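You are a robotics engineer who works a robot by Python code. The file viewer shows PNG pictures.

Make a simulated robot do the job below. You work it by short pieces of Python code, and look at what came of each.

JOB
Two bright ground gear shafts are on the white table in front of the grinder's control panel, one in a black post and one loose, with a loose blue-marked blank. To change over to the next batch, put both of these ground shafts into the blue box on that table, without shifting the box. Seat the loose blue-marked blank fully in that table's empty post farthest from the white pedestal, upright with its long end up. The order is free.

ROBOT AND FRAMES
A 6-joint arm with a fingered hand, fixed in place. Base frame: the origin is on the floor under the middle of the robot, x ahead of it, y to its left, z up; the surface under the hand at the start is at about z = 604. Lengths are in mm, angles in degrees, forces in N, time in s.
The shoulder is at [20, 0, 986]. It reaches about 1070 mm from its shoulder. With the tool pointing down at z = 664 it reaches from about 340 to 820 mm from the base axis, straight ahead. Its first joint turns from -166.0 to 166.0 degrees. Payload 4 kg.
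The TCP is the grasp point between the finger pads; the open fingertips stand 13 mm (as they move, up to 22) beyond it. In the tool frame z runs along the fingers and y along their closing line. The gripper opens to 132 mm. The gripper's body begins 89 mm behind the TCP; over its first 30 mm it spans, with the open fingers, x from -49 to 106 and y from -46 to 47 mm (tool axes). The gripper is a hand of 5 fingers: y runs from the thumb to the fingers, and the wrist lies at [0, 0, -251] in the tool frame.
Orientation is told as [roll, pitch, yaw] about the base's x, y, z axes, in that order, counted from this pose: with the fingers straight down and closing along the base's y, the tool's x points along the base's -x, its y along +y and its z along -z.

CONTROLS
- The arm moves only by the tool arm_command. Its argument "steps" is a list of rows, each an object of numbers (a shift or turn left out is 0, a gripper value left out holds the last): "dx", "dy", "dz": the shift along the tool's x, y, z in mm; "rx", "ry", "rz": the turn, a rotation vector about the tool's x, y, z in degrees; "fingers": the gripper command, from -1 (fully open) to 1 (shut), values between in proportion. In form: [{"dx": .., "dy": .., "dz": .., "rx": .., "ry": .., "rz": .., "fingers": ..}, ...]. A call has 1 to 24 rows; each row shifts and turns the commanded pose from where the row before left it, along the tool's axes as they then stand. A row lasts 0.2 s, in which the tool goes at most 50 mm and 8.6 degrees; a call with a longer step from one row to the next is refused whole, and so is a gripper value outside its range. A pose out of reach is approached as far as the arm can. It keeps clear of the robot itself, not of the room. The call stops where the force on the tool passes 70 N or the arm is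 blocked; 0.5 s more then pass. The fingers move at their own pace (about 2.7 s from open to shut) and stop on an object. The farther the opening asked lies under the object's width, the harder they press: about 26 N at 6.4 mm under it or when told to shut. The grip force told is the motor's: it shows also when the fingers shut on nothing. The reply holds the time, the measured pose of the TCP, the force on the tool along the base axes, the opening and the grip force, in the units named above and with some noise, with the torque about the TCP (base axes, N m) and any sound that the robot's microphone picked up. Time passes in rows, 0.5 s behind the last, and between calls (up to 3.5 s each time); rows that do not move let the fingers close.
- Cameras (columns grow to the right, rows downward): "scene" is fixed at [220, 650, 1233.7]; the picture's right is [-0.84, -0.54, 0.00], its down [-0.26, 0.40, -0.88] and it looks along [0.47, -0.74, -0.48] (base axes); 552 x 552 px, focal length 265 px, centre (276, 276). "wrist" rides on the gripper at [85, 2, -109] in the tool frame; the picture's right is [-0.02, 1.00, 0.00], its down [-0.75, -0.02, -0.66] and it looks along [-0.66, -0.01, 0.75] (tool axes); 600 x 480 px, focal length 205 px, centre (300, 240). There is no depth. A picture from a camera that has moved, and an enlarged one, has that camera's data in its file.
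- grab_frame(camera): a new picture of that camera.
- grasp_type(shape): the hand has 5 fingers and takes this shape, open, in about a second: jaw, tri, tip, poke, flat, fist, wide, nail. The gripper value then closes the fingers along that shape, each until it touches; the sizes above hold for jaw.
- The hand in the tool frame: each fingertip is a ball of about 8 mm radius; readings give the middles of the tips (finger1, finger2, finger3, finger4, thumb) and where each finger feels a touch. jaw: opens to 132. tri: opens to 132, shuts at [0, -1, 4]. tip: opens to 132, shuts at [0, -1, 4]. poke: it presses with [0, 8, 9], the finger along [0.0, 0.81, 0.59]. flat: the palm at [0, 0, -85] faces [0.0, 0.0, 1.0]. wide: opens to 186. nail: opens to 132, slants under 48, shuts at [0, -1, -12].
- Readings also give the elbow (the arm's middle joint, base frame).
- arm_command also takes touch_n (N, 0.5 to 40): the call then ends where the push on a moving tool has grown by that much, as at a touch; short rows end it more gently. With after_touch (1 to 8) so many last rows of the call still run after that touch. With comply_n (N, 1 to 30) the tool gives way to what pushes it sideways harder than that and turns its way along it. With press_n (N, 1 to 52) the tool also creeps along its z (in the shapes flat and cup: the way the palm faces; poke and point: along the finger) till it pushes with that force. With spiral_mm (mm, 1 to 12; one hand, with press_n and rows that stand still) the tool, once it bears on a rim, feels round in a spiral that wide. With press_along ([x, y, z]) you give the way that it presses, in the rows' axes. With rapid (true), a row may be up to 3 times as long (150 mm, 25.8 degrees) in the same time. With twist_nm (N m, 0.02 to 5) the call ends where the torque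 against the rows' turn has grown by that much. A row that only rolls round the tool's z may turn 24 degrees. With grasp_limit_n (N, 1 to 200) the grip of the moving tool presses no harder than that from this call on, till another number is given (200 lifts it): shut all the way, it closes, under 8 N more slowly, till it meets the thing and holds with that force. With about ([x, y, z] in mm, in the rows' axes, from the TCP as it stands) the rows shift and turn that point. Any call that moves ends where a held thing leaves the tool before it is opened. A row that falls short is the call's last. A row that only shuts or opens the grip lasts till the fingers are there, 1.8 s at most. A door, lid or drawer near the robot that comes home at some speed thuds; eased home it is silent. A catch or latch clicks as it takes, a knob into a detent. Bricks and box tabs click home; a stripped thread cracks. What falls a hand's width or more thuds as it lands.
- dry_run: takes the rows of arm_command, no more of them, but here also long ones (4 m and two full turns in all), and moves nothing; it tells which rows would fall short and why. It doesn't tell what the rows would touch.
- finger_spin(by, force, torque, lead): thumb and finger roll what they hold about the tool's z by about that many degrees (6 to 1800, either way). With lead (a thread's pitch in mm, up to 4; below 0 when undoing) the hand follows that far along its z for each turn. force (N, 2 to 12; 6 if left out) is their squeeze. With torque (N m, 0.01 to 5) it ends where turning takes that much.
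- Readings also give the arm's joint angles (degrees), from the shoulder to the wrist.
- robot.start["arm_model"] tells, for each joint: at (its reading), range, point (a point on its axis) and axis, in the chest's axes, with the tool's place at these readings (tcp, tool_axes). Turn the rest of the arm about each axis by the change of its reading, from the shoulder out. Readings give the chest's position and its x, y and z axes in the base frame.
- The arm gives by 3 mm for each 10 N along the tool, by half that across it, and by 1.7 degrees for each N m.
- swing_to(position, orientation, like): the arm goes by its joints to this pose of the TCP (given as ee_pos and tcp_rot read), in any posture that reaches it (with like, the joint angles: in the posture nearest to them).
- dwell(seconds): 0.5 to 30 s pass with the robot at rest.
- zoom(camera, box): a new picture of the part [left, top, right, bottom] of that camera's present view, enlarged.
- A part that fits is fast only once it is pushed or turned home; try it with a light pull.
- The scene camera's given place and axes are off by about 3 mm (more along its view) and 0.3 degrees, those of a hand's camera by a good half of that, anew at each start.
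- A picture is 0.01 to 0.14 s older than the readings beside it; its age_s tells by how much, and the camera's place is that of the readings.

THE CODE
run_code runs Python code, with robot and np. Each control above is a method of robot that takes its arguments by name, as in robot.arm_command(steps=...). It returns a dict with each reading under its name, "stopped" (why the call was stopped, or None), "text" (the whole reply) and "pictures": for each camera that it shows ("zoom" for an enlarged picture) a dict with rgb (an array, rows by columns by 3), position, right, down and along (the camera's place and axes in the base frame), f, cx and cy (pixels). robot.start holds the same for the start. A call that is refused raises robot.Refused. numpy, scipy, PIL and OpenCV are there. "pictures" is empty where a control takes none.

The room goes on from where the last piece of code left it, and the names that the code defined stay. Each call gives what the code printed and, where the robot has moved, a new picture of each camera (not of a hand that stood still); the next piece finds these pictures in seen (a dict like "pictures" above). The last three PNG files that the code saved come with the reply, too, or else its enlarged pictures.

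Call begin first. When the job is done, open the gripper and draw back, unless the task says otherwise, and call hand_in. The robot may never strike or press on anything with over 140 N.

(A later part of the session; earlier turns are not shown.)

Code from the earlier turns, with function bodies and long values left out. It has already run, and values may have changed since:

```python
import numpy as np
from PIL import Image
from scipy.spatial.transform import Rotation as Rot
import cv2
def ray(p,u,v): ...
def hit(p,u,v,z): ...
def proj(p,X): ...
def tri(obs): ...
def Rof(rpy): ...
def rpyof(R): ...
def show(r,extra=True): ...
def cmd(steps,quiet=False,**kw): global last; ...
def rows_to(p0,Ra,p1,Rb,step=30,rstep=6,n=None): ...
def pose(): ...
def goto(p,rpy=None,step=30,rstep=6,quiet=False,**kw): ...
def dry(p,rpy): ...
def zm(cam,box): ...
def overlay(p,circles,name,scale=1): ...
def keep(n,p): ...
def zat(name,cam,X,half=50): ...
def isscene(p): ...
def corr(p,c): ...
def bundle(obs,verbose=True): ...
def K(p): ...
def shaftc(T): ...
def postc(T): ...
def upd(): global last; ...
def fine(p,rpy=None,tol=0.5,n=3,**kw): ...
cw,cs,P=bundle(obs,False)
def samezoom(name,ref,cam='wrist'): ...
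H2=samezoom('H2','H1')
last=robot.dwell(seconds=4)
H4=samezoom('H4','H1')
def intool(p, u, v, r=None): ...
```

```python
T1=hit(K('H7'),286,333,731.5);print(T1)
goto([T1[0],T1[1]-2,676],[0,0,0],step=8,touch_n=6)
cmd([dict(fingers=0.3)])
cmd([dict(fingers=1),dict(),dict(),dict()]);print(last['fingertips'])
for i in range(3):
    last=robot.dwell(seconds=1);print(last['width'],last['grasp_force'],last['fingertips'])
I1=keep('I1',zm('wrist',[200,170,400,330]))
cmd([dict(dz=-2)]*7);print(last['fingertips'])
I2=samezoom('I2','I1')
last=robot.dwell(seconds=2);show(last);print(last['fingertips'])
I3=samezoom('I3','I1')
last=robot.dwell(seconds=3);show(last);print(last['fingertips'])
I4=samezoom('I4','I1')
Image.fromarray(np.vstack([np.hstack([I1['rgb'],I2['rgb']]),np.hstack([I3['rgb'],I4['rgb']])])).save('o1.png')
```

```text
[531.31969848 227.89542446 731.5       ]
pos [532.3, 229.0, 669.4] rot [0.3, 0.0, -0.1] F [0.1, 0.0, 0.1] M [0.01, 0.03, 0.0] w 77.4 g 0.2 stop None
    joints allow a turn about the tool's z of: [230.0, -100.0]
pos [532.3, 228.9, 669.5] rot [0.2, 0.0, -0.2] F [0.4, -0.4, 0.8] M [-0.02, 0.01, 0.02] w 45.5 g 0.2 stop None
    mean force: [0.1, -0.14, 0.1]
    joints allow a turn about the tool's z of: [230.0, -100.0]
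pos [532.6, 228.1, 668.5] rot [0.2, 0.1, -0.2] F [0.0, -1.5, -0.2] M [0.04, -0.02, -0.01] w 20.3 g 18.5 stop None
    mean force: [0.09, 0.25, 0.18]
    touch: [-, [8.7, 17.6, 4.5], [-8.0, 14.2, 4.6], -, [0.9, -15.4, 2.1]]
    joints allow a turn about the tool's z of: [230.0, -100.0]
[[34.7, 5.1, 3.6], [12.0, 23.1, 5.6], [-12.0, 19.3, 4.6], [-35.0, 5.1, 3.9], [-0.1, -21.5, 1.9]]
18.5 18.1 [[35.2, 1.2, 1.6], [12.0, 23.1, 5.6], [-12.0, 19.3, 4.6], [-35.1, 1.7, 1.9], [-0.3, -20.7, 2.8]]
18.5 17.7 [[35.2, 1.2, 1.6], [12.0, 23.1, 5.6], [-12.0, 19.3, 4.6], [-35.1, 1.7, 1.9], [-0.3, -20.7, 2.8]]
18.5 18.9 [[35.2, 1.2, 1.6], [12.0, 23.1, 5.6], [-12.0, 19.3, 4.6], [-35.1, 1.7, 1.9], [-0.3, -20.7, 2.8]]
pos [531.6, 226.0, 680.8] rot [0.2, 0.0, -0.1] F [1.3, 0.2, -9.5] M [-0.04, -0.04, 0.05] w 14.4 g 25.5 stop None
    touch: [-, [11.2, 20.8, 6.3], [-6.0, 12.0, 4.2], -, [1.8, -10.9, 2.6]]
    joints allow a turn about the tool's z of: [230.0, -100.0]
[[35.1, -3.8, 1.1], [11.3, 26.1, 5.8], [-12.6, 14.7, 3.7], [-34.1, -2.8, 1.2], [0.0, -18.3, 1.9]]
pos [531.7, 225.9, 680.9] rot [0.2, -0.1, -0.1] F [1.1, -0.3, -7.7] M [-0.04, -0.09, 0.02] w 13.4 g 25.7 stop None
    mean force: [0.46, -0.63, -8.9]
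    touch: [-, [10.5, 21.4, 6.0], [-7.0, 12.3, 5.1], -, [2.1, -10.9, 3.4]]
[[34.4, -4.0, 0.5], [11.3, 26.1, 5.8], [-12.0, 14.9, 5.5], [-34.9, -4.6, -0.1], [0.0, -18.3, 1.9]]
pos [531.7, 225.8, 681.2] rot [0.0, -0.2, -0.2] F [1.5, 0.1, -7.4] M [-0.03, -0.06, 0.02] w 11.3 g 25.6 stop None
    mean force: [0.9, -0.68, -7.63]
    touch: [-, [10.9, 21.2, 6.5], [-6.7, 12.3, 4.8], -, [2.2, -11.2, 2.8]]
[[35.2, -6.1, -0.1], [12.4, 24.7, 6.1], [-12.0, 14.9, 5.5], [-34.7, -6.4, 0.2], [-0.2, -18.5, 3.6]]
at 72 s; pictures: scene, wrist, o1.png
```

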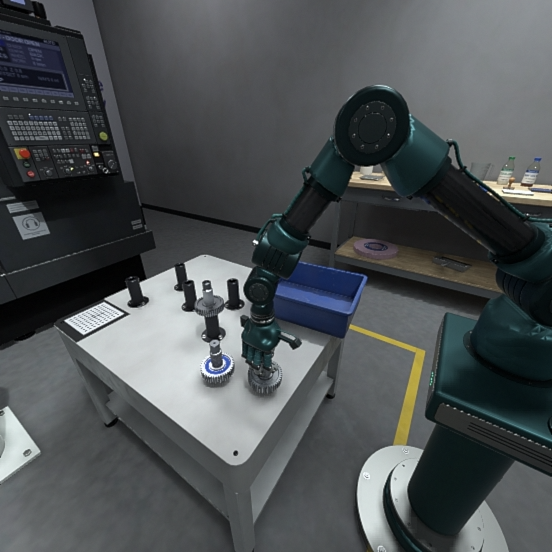

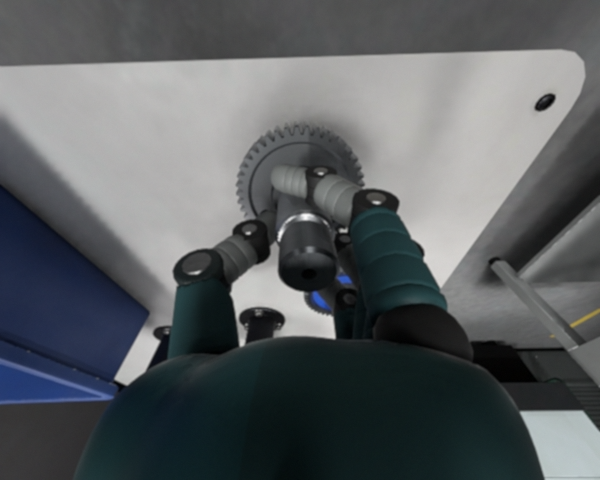

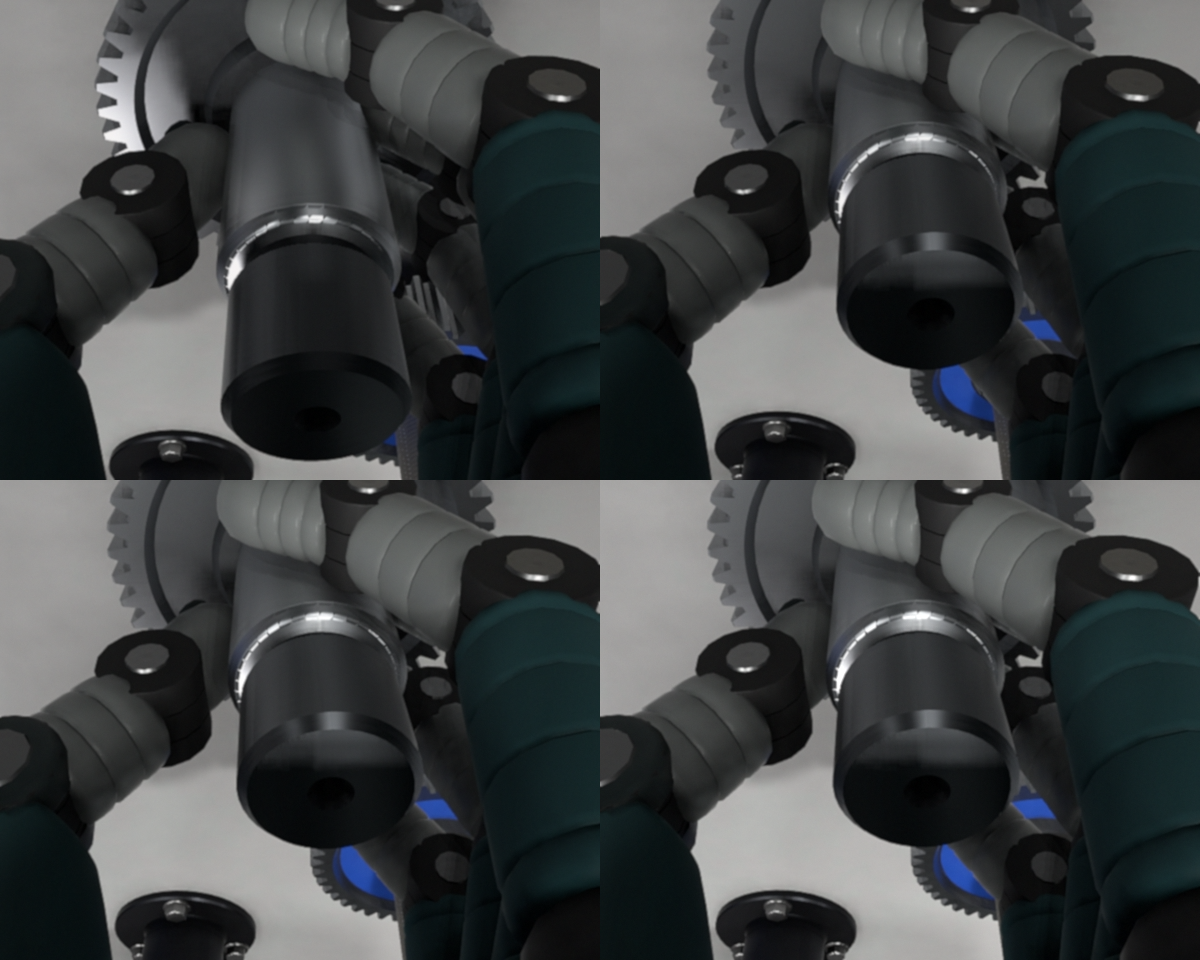

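```python
J1=keep('J1',zm('scene',[220,325,312,417]));J2=keep('J2',zm('wrist',[215,115,415,305]))
print({k:v for k,v in J2.items() if k!='rgb'})
Image.fromarray(cv2.resize(np.clip((J2['rgb']/255.)**0.6*255,0,255).astype(np.uint8),None,fx=2,fy=2,interpolation=cv2.INTER_CUBIC)).save('o1.png')
Image.fromarray(cv2.resize(J1['rgb'],None,fx=2,fy=2,interpolation=cv2.INTER_CUBIC)).save('o2.png')
```

```text
{'position': array([447.3, 228.1, 790.2]), 'right': array([0.022 , 0.9998, 0.0016]), 'down': array([ 0.7515, -0.0176,  0.6595]), 'along': array([ 0.6594, -0.0133, -0.7516]), 'f': 518.3, 'cx': 262.1, 'cy': 315.8, 'age_s': 0.026}
at 72 s; pictures: o1.png, o2.png
```

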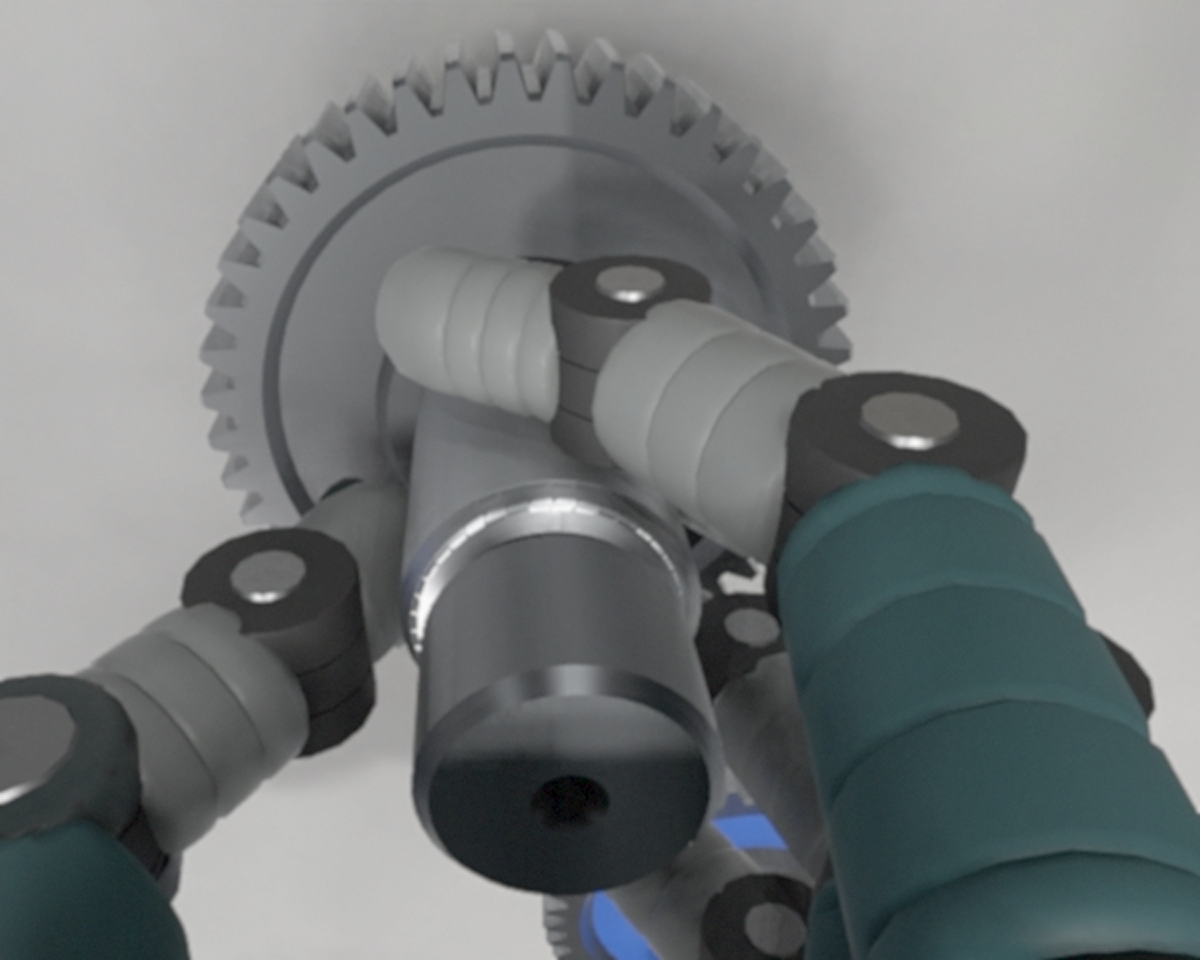

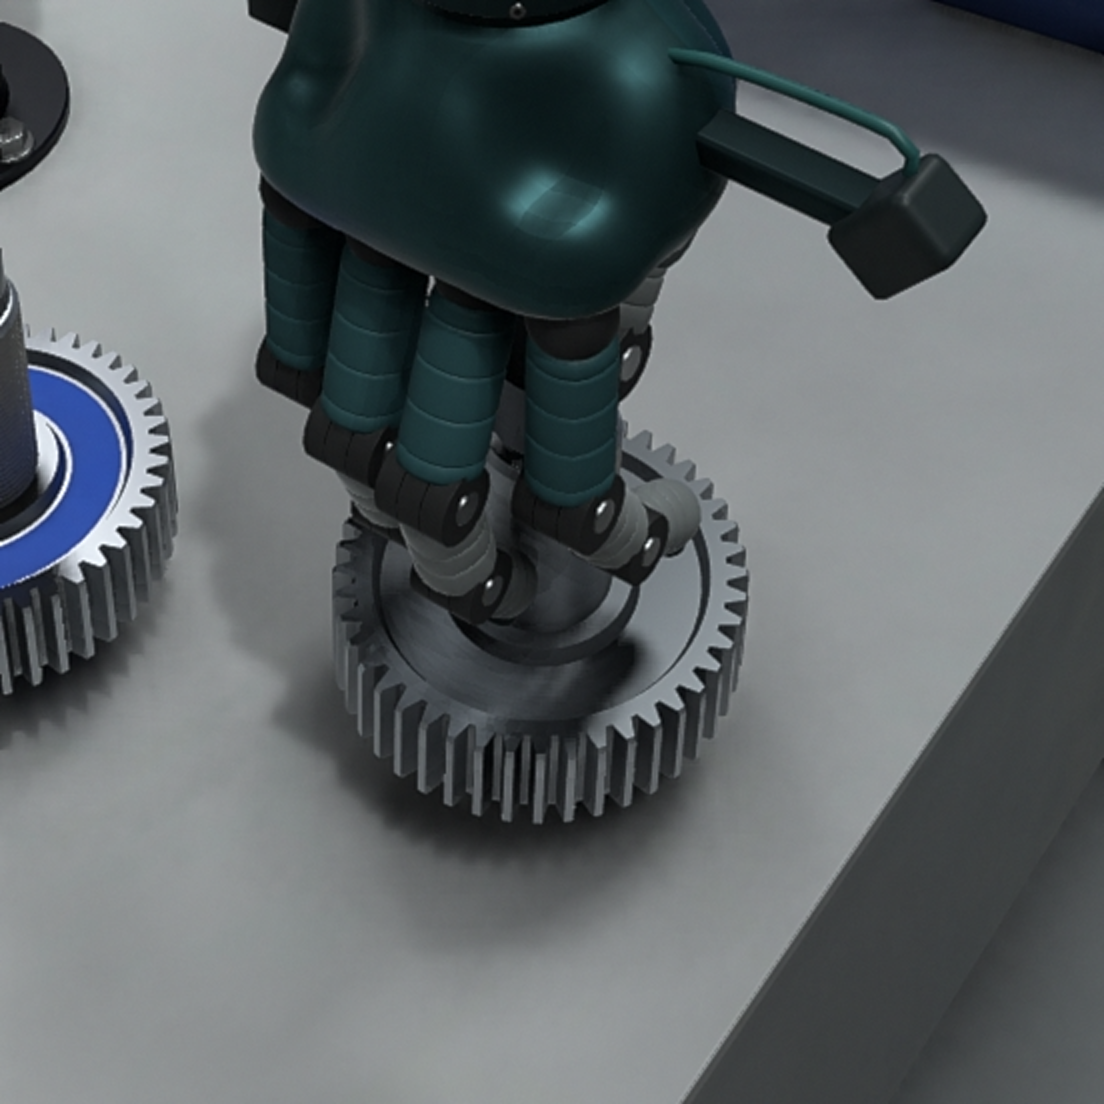

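```python
top=hit(K('J2'),285,400,732);print(top)
cmd([dict(dx=-1,dz=0.6,dy=-0.1)]*4+[dict(),dict()])
cmd([dict(fingers=0.6),dict(fingers=0.5),dict(fingers=0.4),dict(fingers=0.3),dict(fingers=0.2),dict(fingers=-0.15),dict(),dict()])
upd();show(last)
H8=samezoom('H8','I1')
```

```text
[519.24108668 231.86757664 732.        ]
pos [536.3, 226.7, 680.8] rot [0.1, 0.0, -0.1] F [1.4, -1.2, -4.2] M [0.02, 0.01, -0.03] w 11.3 g 26.2 stop None
    mean force: [0.85, -0.84, -3.69]
    touch: [-, [10.7, 19.4, 6.9], [-5.8, 12.1, 4.9], -, [2.7, -11.1, 3.3]]
    joints allow a turn about the tool's z of: [230.0, -100.0]
pos [536.8, 226.4, 680.5] rot [0.1, -0.1, -0.1] F [0.2, 0.4, -1.1] M [0.02, 0.02, -0.01] w 75.0 g 0.1 stop None
    mean force: [0.39, -0.13, -0.22]
    joints allow a turn about the tool's z of: [230.0, -100.0]
pos [536.8, 226.4, 680.5] rot [0.1, -0.1, -0.1] F [0.1, -0.2, 0.4] M [0.0, -0.02, 0.02] w 75.0 g 0.1 stop None
    mean force: [-0.04, 0.34, -0.17]
at 79 s; pictures: scene, wrist, 124_zoom.png
```

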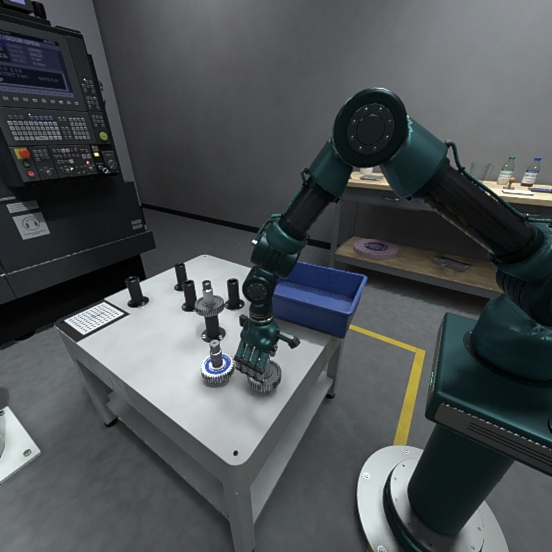

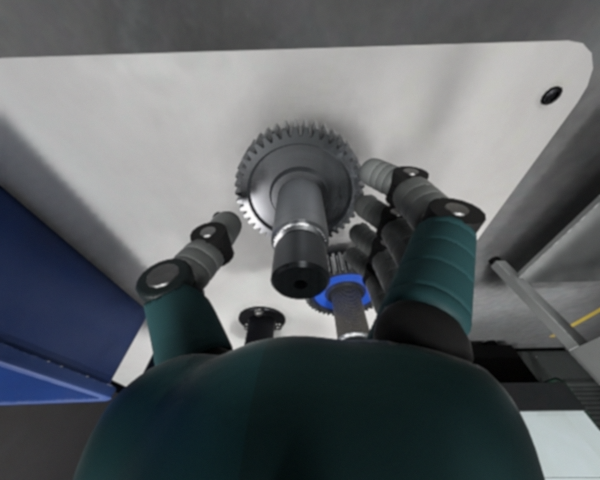

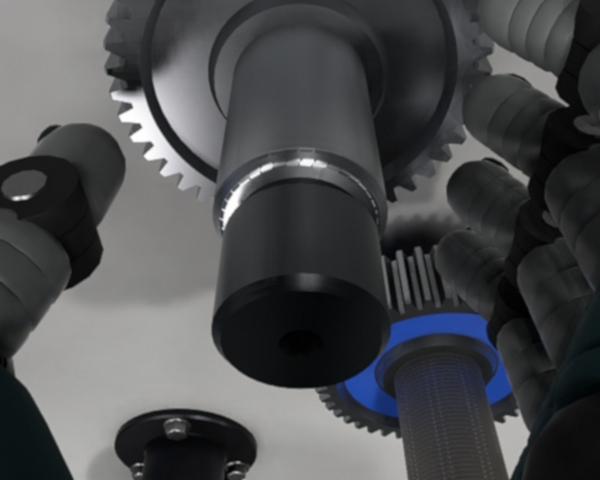

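```python
T1=hit(K('H8'),299,343,731.5);print(T1)
goto([T1[0],T1[1],770],[0,0,0],step=15)
last=robot.grasp_type(shape='tri');show(last);print(last['fingertips'])
cmd([dict(fingers=0.0),dict()]);print(last['fingertips'])
cmd([dict(fingers=0.5),dict()]);print(last['fingertips'])
K0=robot.grab_frame(camera='wrist')['pictures']['wrist'];Image.fromarray(K0['rgb']).save('o1.png')
cmd([dict(fingers=0.0),dict()]);print(last['fingertips'])
```

```text
[531.46242206 227.21484924 731.5       ]
pos [529.3, 228.7, 770.1] rot [0.1, -0.1, -0.1] F [-0.3, -0.9, 0.2] M [-0.03, -0.01, -0.01] w 75.0 g 0.1 stop None
    joints allow a turn about the tool's z of: [230.0, -100.0]
pos [529.5, 229.1, 770.2] rot [0.1, -0.1, -0.1] F [0.3, 0.1, 0.1] M [0.02, -0.01, -0.02] w 131.1 g 0.1 stop None
[[34.8, 99.8, -9.7], [11.9, 72.6, 4.8], [-12.4, 73.3, 6.4], [-34.7, 99.9, -10.3], [0.0, -75.6, 3.6]]
pos [529.5, 229.0, 770.2] rot [0.1, -0.1, -0.1] F [-0.8, 0.3, -0.7] M [0.04, -0.01, 0.03] w 65.1 g 0.1 stop None
    mean force: [-0.04, 0.03, 0.13]
    joints allow a turn about the tool's z of: [230.0, -100.0]
[[34.3, 101.3, -10.9], [11.5, 40.0, 5.0], [-12.1, 41.1, 6.1], [-35.2, 103.1, -12.5], [0.0, -42.7, 2.9]]
pos [529.5, 229.0, 770.2] rot [0.1, -0.1, -0.1] F [0.3, -0.2, -0.2] M [0.01, 0.01, 0.0] w 32.2 g 0.0 stop None
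    mean force: [0.11, -0.15, 0.03]
    joints allow a turn about the tool's z of: [230.0, -100.0]
[[34.7, 101.4, -11.3], [11.5, 23.6, 5.2], [-11.6, 24.0, 5.1], [-35.0, 103.7, -13.3], [-0.1, -25.5, 3.4]]
pos [529.5, 229.1, 770.2] rot [0.1, -0.1, -0.1] F [0.2, -0.6, 0.3] M [0.0, 0.03, 0.01] w 65.0 g 0.1 stop None
    mean force: [-0.24, 0.08, -0.07]
    joints allow a turn about the tool's z of: [230.0, -100.0]
[[34.7, 101.4, -11.3], [11.5, 41.7, 4.8], [-12.5, 40.8, 4.5], [-35.0, 103.7, -13.3], [-0.8, -43.6, 2.7]]
at 87 s; pictures: scene, wrist, o1.png
```

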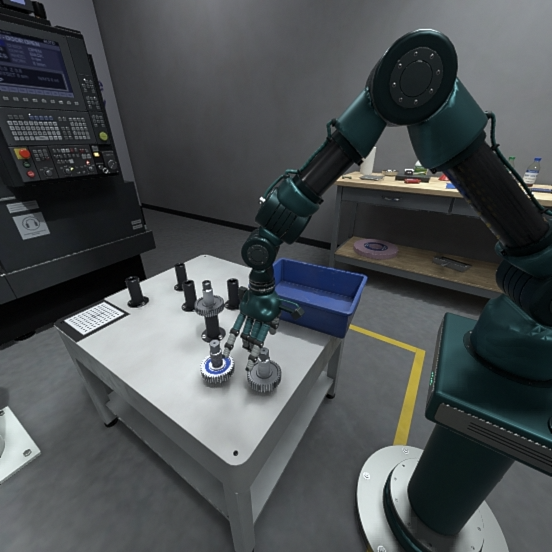

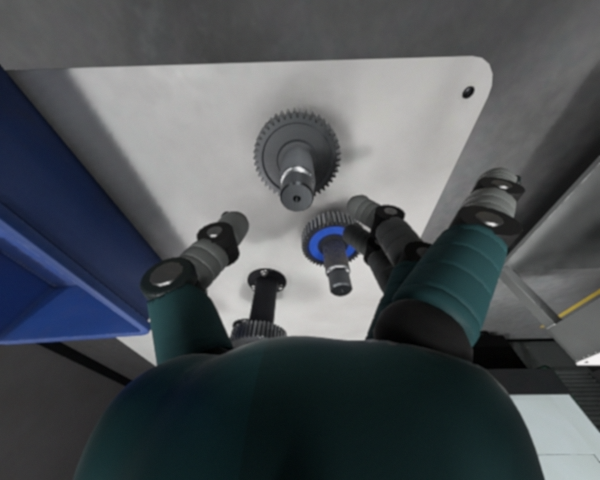

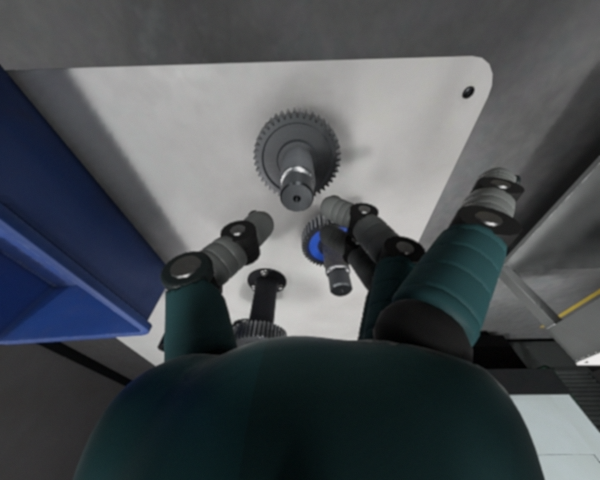

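```python
def nudge(p,rpy=None,tol=0.6,n=5,gain=0.7,**kw):
    for i in range(n):
        p0,Ra=pose()
        Rb=Ra if rpy is None else (rpy if np.ndim(rpy)==2 else Rof(rpy))
        rv=Rot.from_matrix(Ra.T@Rb).as_rotvec()
        if np.linalg.norm(p0-p)<tol and np.degrees(np.linalg.norm(rv))<0.4: break
        r=goto(p0+gain*(np.array(p)-p0),Ra@Rot.from_rotvec(rv*gain).as_matrix(),quiet=True,**kw)
        if r['stopped']: break
    show(last,False)
r=goto([T1[0],T1[1]-1,740],[0,0,0],step=10,touch_n=6)
r=goto([T1[0],T1[1]-1,684],[0,0,0],step=10,touch_n=6)
nudge([T1[0],T1[1]-1,678],[0,0,0])
L0=keep('L0',zm('wrist',[200,170,400,330]))
overlay(K('L0'),shaftc(T1),'o1.png');
```

```text
pos [533.5, 224.8, 740.0] rot [0.1, 0.0, -0.1] F [-0.4, 0.0, 0.4] M [-0.01, -0.02, 0.03] w 65.0 g 0.1 stop None
    joints allow a turn about the tool's z of: [230.0, -100.0]
pos [530.7, 227.2, 683.8] rot [-0.1, 0.3, 0.2] F [-0.5, -0.2, 0.5] M [0.01, 0.0, 0.0] w 65.0 g 0.1 stop None
    joints allow a turn about the tool's z of: [230.0, -100.0]
pos [532.2, 225.6, 677.8] rot [-0.2, -0.3, 0.1] F [-1.0, 0.8, -0.3] M [0.0, 0.01, 0.02] w 65.0 g 0.1 stop None
at 94 s; pictures: scene, wrist, o1.png
```

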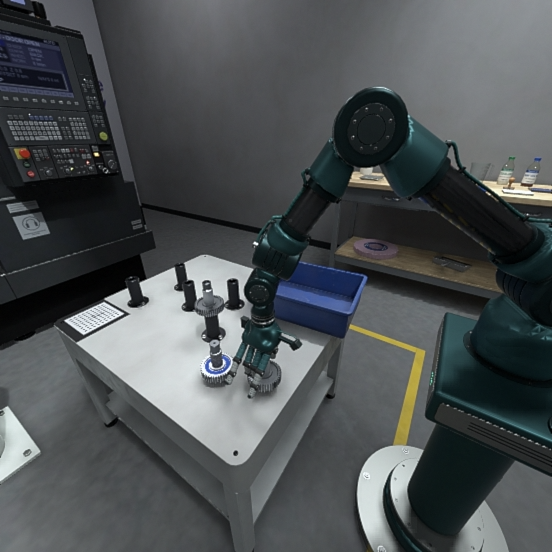

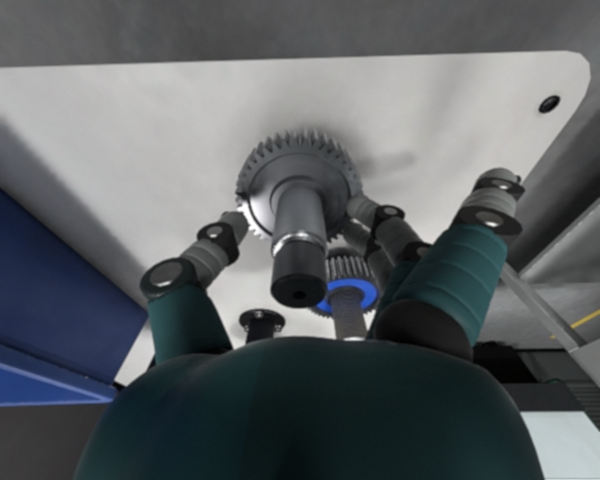

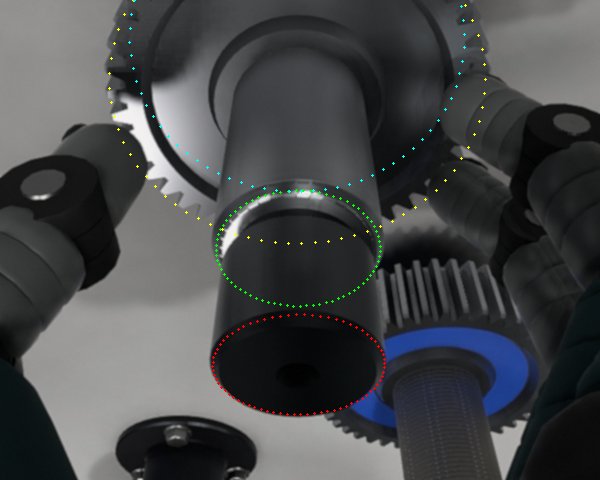

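```python
cmd([dict(dx=0.6),dict(fingers=0.35)])
cmd([dict(fingers=1),dict(),dict(),dict()],grasp_limit_n=60);print(last['fingertips'])
last=robot.dwell(seconds=1.5);show(last);print(last['fingertips'])
ims=[zm('wrist',[200,170,400,330])['rgb']]
for i in range(6):
    cmd([dict(dz=-1.5),dict(),dict()],quiet=True)
    print(last['ee_pos'],last['mean force'] if 'mean force' in last else last['wrist_force'],last['width'],last['grasp_force'],[last['fingertips'][j] for j in (1,2,4)])
    ims.append(zm('wrist',[200,170,400,330])['rgb'])
last=robot.dwell(seconds=2);show(last);print(last['fingertips'])
ims.append(zm('wrist',[200,170,400,330])['rgb'])
def sheet(ims,name,cols=4,crop=(150,450)):
    ims=[im[:,crop[0]:crop[1]] for im in ims]
    while len(ims)%cols: ims.append(ims[0]*0)
    Image.fromarray(np.vstack([np.hstack(ims[i:i+cols]) for i in range(0,len(ims),cols)])).save(name)
sheet(ims,'o1.png')
```

```text
pos [531.2, 226.5, 678.1] rot [-0.2, -0.3, 0.0] F [-0.9, 1.2, 0.0] M [0.03, 0.01, 0.03] w 42.5 g 0.1 stop None
    joints allow a turn about the tool's z of: [230.0, -100.0]
pos [531.2, 226.9, 677.7] rot [0.0, -0.3, 0.0] F [-0.6, -0.4, 1.3] M [0.09, 0.02, 0.03] w 27.0 g 24.7 stop None
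    mean force: [-0.07, 0.34, -0.12]
    touch: [-, [9.3, 16.6, 5.0], [-8.4, 16.2, 5.1], -, [0.2, -13.9, 2.9]]
    joints allow a turn about the tool's z of: [230.0, -100.0]
[[35.5, 86.0, 0.8], [12.3, 21.2, 4.7], [-11.1, 20.3, 4.9], [-35.5, 81.2, 3.0], [0.4, -20.7, 2.5]]
pos [531.2, 226.9, 677.7] rot [0.0, -0.3, 0.0] F [-0.8, 1.0, -0.6] M [0.1, 0.05, -0.01] w 27.0 g 26.2 stop None
    mean force: [-0.23, 0.37, -0.15]
    touch: [-, [8.8, 15.9, 5.1], [-8.8, 16.3, 5.0], -, [0.1, -13.9, 2.1]]
[[35.2, 84.2, 1.7], [12.3, 21.2, 4.7], [-11.1, 20.3, 4.9], [-35.0, 76.6, 4.8], [0.4, -20.7, 2.5]]
[531.2, 227.0, 677.9] [0.68, 0.49, -3.09] 27.0 26.2 [[11.9, 19.4, 5.4], [-11.1, 20.3, 4.9], [0.4, -20.7, 2.5]]
[531.2, 227.0, 677.9] [-0.1, -0.23, -4.52] 27.0 26.0 [[11.9, 19.4, 5.4], [-11.1, 20.3, 4.9], [0.4, -20.7, 2.5]]
[531.1, 226.4, 679.2] [0.4, 0.68, -9.07] 27.2 26.0 [[11.6, 20.7, 5.0], [-11.1, 20.3, 4.9], [0.4, -20.7, 2.5]]
[530.9, 226.3, 679.5] [0.17, 0.49, -12.57] 27.2 25.1 [[11.6, 20.7, 5.0], [-11.1, 20.3, 4.9], [0.4, -20.7, 2.5]]
[529.3, 225.5, 678.2] [-0.05, 0.06, -14.84] 26.8 26.0 [[11.6, 20.7, 5.0], [-11.1, 20.3, 4.9], [0.4, -20.7, 2.5]]
[530.6, 227.4, 681.9] [0.23, -0.01, -16.05] 26.8 25.7 [[11.6, 20.7, 5.0], [-11.1, 20.3, 4.9], [0.4, -20.7, 2.5]]
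pos [530.6, 227.3, 681.9] rot [0.2, 0.1, -0.1] F [-0.1, -0.6, -16.2] M [-0.01, 0.01, 0.0] w 26.8 g 26.0 stop None
    mean force: [0.04, -0.03, -16.03]
    touch: [-, [9.2, 16.6, 4.9], [-9.4, 15.7, 3.9], -, [0.4, -13.9, 2.2]]
[[35.2, 84.2, 1.7], [11.6, 20.7, 5.0], [-11.1, 20.3, 4.9], [-35.0, 76.6, 4.8], [0.4, -20.7, 2.5]]
at 106 s; pictures: scene, wrist, o1.png
```

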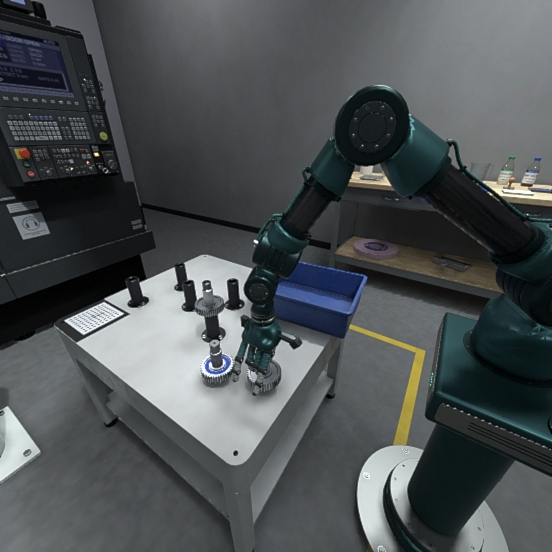

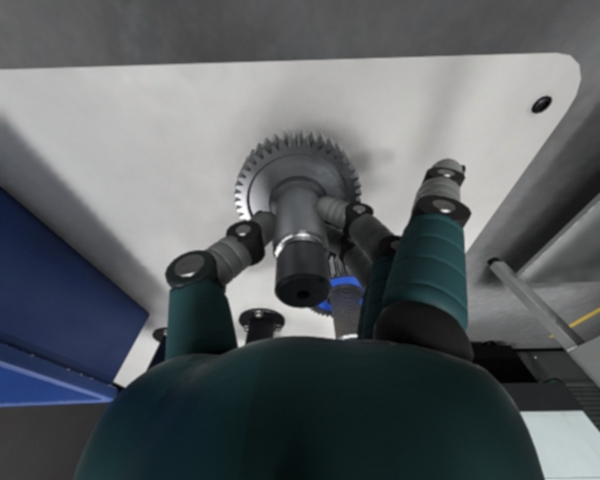

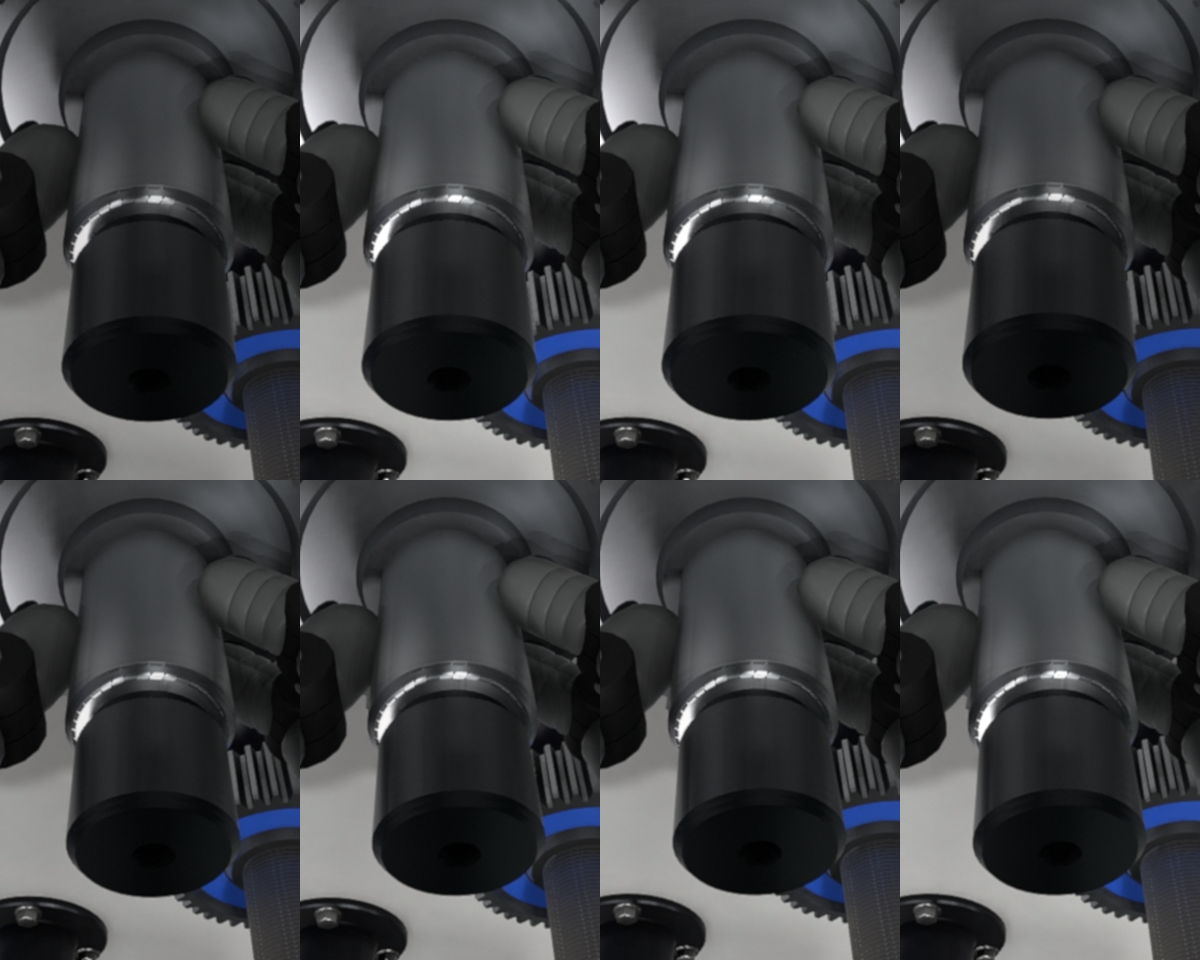

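```python
ims=[zm('wrist',[200,170,400,330])['rgb']]
cmd([dict(dz=-10)]);ims.append(zm('wrist',[200,170,400,330])['rgb'])
cmd([dict(dy=10),dict(dy=-10),dict(dx=10),dict(dx=-10)]);ims.append(zm('wrist',[200,170,400,330])['rgb'])
last=robot.dwell(seconds=5);show(last);ims.append(zm('wrist',[200,170,400,330])['rgb'])
sheet(ims,'o1.png')
```

```text
pos [530.1, 227.7, 695.4] rot [0.2, 0.1, -0.1] F [-0.8, 0.4, -15.5] M [0.01, 0.0, 0.03] w 26.8 g 25.9 stop None
    touch: [-, [9.1, 16.6, 5.2], [-8.8, 16.4, 5.8], -, [-0.4, -14.1, 2.5]]
    joints allow a turn about the tool's z of: [230.0, -100.0]
pos [531.2, 227.5, 695.9] rot [0.2, 0.2, -0.1] F [0.5, -0.3, -16.5] M [-0.01, -0.05, 0.0] w 26.6 g 25.7 stop None
    touch: [-, [9.7, 16.0, 5.6], [-8.5, 16.2, 5.1], -, [0.5, -14.4, 2.1]]
    joints allow a turn about the tool's z of: [230.0, -100.0]
pos [531.1, 227.8, 695.7] rot [0.2, 0.1, -0.1] F [0.2, 0.0, -15.7] M [-0.04, 0.01, 0.02] w 26.6 g 25.3 stop None
    mean force: [0.06, 0.02, -16.16]
    touch: [-, [8.1, 15.7, 4.8], [-9.9, 15.9, 5.1], -, [-0.4, -13.9, 1.8]]
at 113 s; pictures: scene, wrist, o1.png
```

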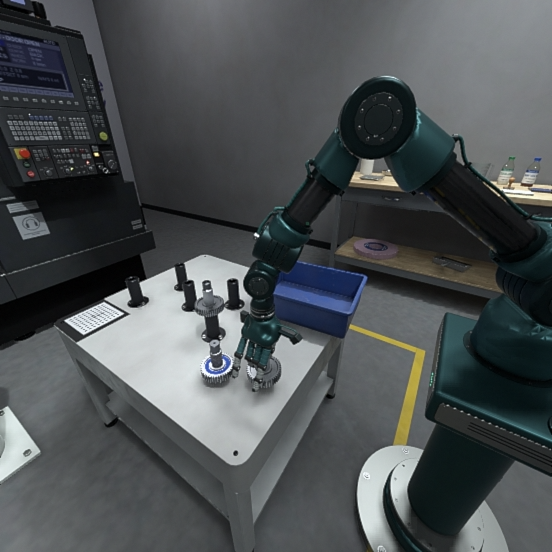

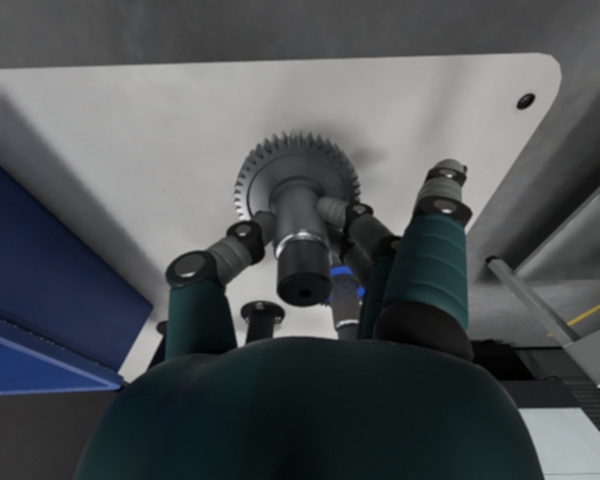

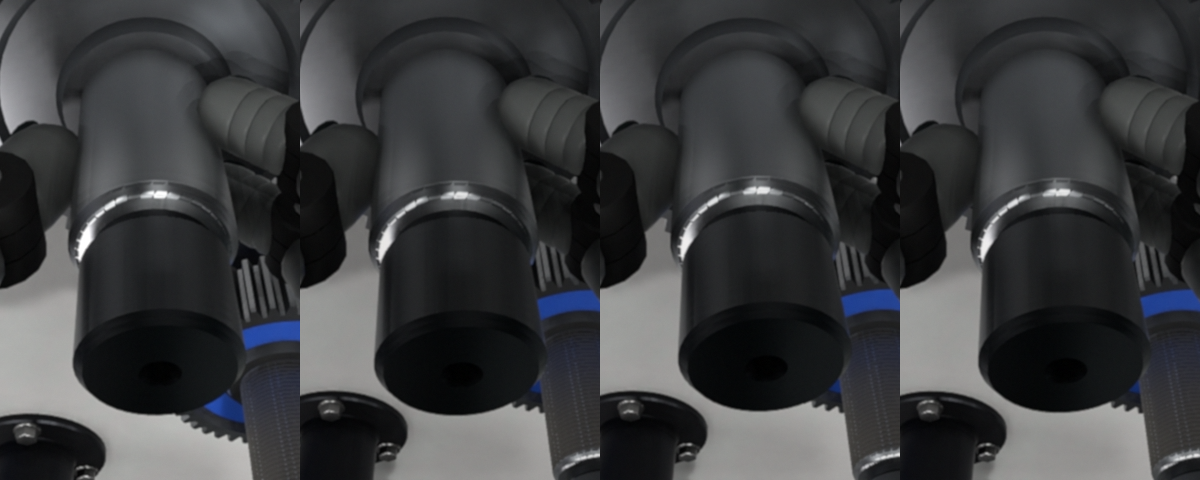

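```python
def smooth(p1,rpy=None,vmax=16,wmax=3,quiet=False,**kw):
    p0,Ra=pose();p1=np.array(p1,float)
    Rb=Ra if rpy is None else (rpy if np.ndim(rpy)==2 else Rof(rpy))
    rv=Rot.from_matrix(Ra.T@Rb).as_rotvec()
    n=int(np.clip(np.ceil(max(np.linalg.norm(p1-p0)/vmax,np.degrees(np.linalg.norm(rv))/wmax)*1.3),3,24))
    k=max(2,n//4)
    w=np.array([min(1,(i+0.7)/k,(n-i-0.3)/k) for i in range(n)]);w/=w.sum()
    rows=[];R=Ra.copy()
    for f in w:
        d=R.T@((p1-p0)*f);r=np.degrees(rv*f)
        rows.append(dict(dx=float(d[0]),dy=float(d[1]),dz=float(d[2]),rx=float(r[0]),ry=float(r[1]),rz=float(r[2])))
        R=R@Rot.from_rotvec(rv*f).as_matrix()
    return cmd(rows,quiet=quiet,**kw)
r=smooth([531,227,835],[0,0,0],vmax=14)
assert not r['stopped'] and r['wrist_force'][2]<-13
r=smooth([525,10,835],[0,0,0],vmax=16)
assert not r['stopped'] and r['wrist_force'][2]<-13
r=smooth([520,-212,835],[0,0,0],vmax=16)
M1=keep('M1',zm('wrist',[200,170,400,330]));M2=keep('M2',zm('scene',[240,200,380,340]))
```

```text
pos [532.6, 225.6, 835.9] rot [-0.2, -0.3, 0.0] F [0.3, 0.4, -16.0] M [-0.02, -0.01, -0.01] w 25.3 g 25.9 stop None
    touch: [-, [8.5, 16.3, 5.2], [-8.9, 16.3, 5.6], -, [0.0, -13.7, 3.3]]
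    joints allow a turn about the tool's z of: [230.0, -100.0]
pos [522.8, 9.3, 834.1] rot [0.0, 0.3, 0.1] F [0.5, 0.3, -16.1] M [-0.02, -0.02, 0.01] w 25.2 g 25.8 stop None
    touch: [-, [9.1, 15.9, 5.0], [-8.9, 15.9, 4.6], -, [-0.3, -14.1, 3.2]]
    joints allow a turn about the tool's z of: [260.0, -80.0]
pos [520.6, -210.6, 833.8] rot [0.0, 0.3, 0.1] F [0.3, -0.1, -16.6] M [0.03, -0.01, 0.0] w 25.2 g 25.8 stop None
    touch: [-, [9.0, 15.9, 5.1], [-8.5, 15.8, 4.9], -, [-0.4, -14.4, 3.0]]
    joints allow a turn about the tool's z of: [280.0, -60.0]
at 123 s; pictures: scene, wrist, 172_zoom.png, 173_zoom.png
```

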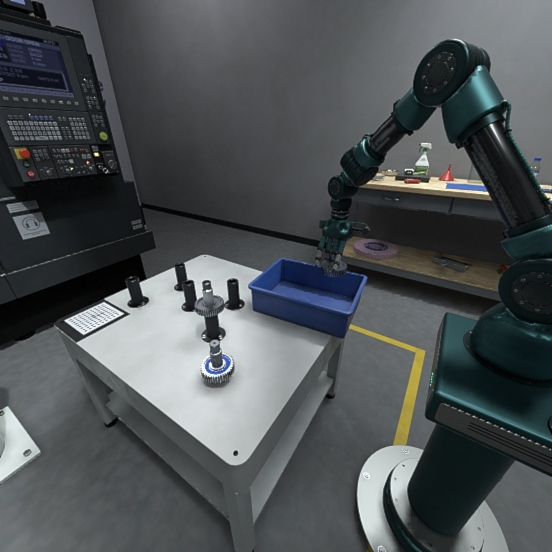

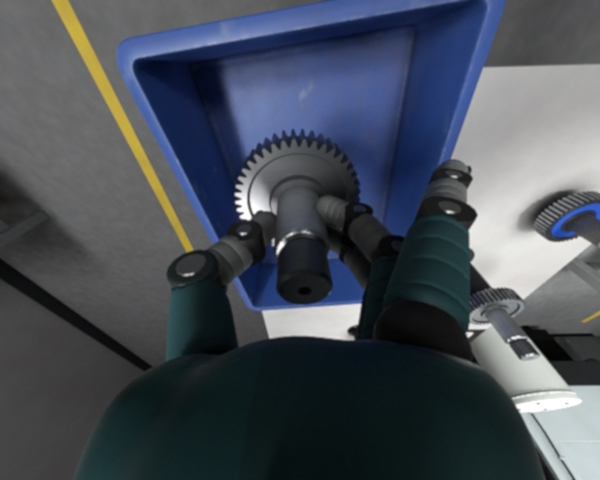

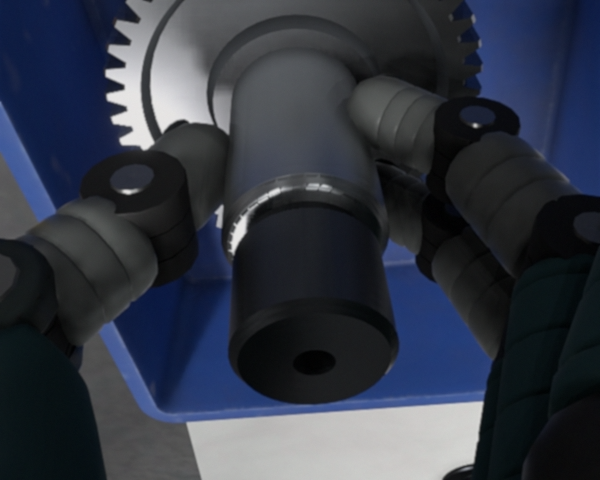

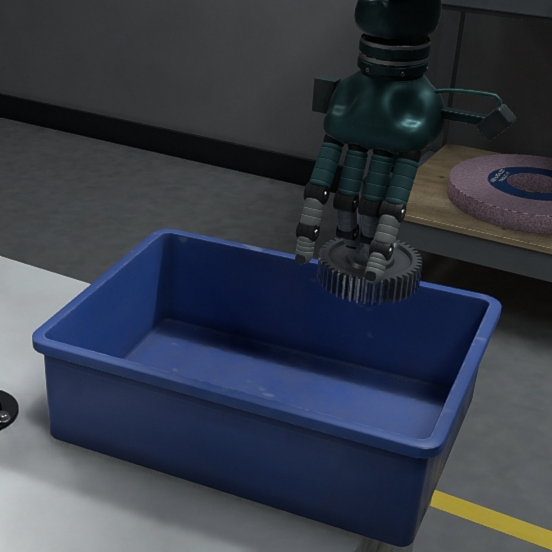

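```python
Wm=K(seen['wrist'])
print('floor corners',hit(Wm,194,68,607).round(),hit(Wm,414,28,607).round(),'table edge',hit(Wm,540,66,604).round(), 'rim left',hit(Wm,462,130,722).round())
boxref=keep('boxref',M2)
r=smooth([530,-212,705],[0,0,0],vmax=14)
assert not r['stopped']
r=cmd([dict(dz=2)]*16,touch_n=8)
```

```text
floor corners [ 439. -338.  607.] [410. -75. 607.] table edge [447.  98. 604.] rim left [490. -49. 722.]
pos [530.0, -211.8, 707.6] rot [0.2, -0.1, 0.0] F [-0.9, 0.3, -16.4] M [0.04, 0.0, 0.03] w 25.2 g 26.2 stop None
    touch: [-, [8.8, 16.1, 5.2], [-8.8, 16.0, 4.5], -, [0.0, -14.0, 3.0]]
    joints allow a turn about the tool's z of: [280.0, -60.0]
pos [530.1, -212.5, 684.2] rot [0.3, -0.1, 0.0] F [0.7, 0.1, -13.9] M [0.01, 0.04, -0.01] w 25.3 g 26.3 stop stopped in row 15: the force on the tool changed by as much as was asked; the commanded pose now lies on the row's line, as far along as the tool got
    touch: [-, [8.9, 15.9, 4.3], [-9.3, 15.9, 5.2], -, [0.1, -13.9, 3.5]]
    joints allow a turn about the tool's z of: [280.0, -60.0]
    stopped in row 15: the force on the tool changed by as much as was asked; the commanded pose now lies on the row's line, as far along as the tool got
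at 130 s; pictures: scene, wrist
```

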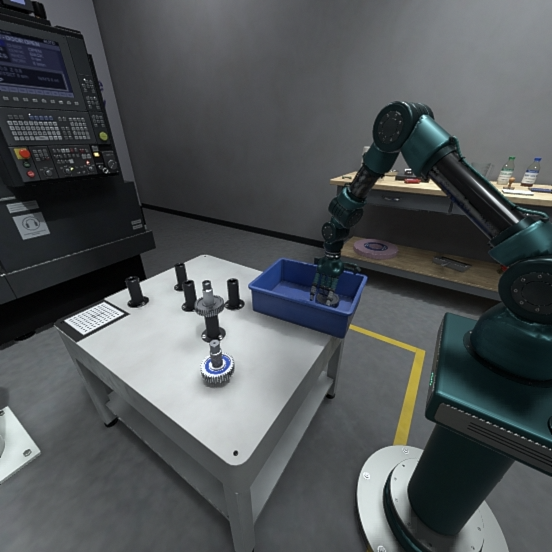

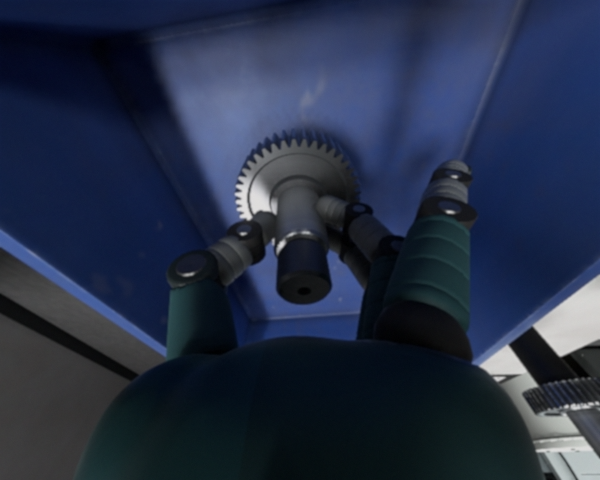

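```python
def unload(axis=np.array([0,0,-1.]),step=1.0,n=8,thr=-2.5):
    for i in range(n):
        d=pose()[1].T@axis*step
        cmd([dict(dx=float(d[0]),dy=float(d[1]),dz=float(d[2])),dict(),dict()],quiet=True)
        F=last.get('mean force',last['wrist_force'])
        print(last['ee_pos'],F)
        if F[2]>thr: break
unload()
cmd([dict(fingers=0.6),dict(fingers=0.5),dict(fingers=0.4),dict(fingers=0.3),dict(fingers=0.2),dict(fingers=0.0),dict(),dict()])
print(last['fingertips'])
```

```text
[530.3, -212.1, 685.1] [0.42, -0.5, -12.81]
[530.4, -212.2, 685.0] [0.26, -0.78, -11.12]
[530.4, -212.4, 684.8] [-0.28, -1.01, -7.62]
[530.5, -212.5, 684.6] [-0.4, -0.71, -4.74]
[530.6, -211.7, 684.3] [-0.3, -0.33, -1.37]
pos [529.7, -211.5, 685.6] rot [0.3, -0.2, 0.0] F [-0.1, 0.4, -0.1] M [-0.01, 0.01, 0.02] w 65.4 g 0.1 stop None
    mean force: [-0.2, -0.26, -0.99]
    joints allow a turn about the tool's z of: [280.0, -60.0]
[[34.1, 103.3, -12.4], [11.9, 40.8, 4.5], [-12.1, 41.4, 6.6], [-34.6, 101.5, -12.7], [-0.1, -43.3, 3.3]]
at 138 s; pictures: scene, wrist
```

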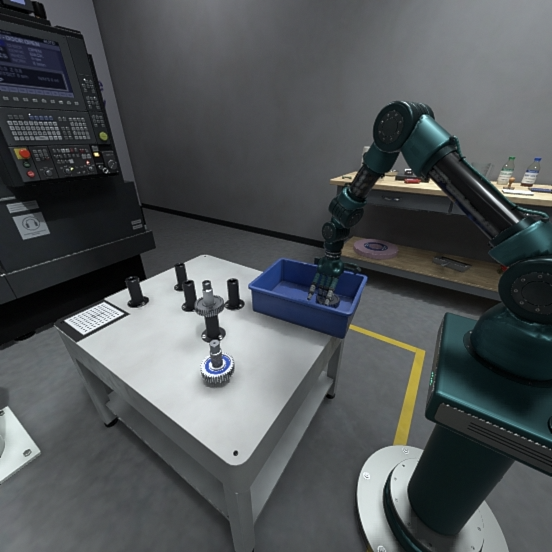

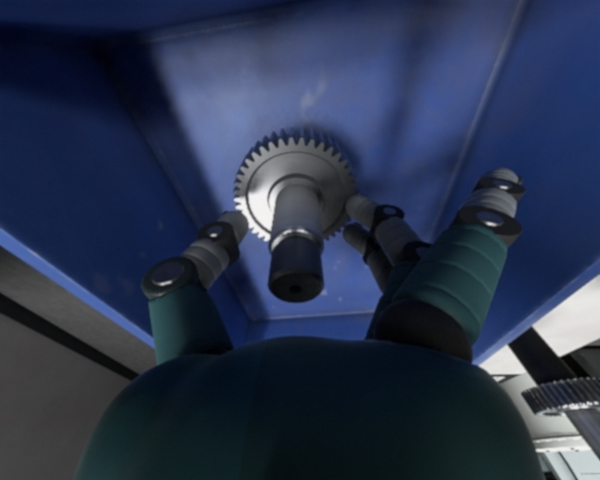

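```python
cmd([dict(dz=-5),dict(dz=-10)]+[dict(dz=-20)]*8)
N1=samezoom('N1','boxref','scene')
T3=P['T3']
dry([T3[0],T3[1]-1,870],[0,0,0])
smooth([700,40,890],[0,0,0],vmax=30)
smooth([T3[0],T3[1]-1,865],[0,0,0],vmax=20)
print(last['joint angles'])
N2=zat('N2','wrist',T3-[0,0,25],75)
overlay(K('N2'),shaftc(T3),'o1.png')
Image.fromarray(np.hstack([boxref['rgb'],N1['rgb']])).save('o2.png')
```

```text
pos [530.7, -212.2, 856.0] rot [0.2, -0.4, -0.5] F [0.3, 0.2, -0.3] M [-0.01, 0.0, 0.01] w 65.5 g 0.1 stop None
    joints allow a turn about the tool's z of: [280.0, -60.0]
every row is in reach
fingertips at the last pose, as now bent (base frame): [[764.0, 257.0, 880.0], [787.0, 195.0, 863.0], [811.0, 195.0, 862.0], [834.0, 256.0, 880.0], [799.0, 111.0, 865.0]]
pos [697.0, 40.7, 886.6] rot [-0.1, 0.1, -0.1] F [0.1, -0.2, -0.6] M [0.02, -0.02, 0.03] w 65.5 g 0.1 stop None
    joints allow a turn about the tool's z of: [260.0, -80.0]
pos [800.4, 152.9, 866.6] rot [-0.1, 0.1, -0.1] F [0.0, -0.8, 0.2] M [0.0, 0.01, 0.04] w 65.5 g 0.1 stop None
    joints allow a turn about the tool's z of: [250.0, -90.0]
[-11.2, 68.0, 0.0, 28.4, 0.8, 83.6, -79.5]
at 146 s; pictures: scene, wrist, o1.png, o2.png
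```

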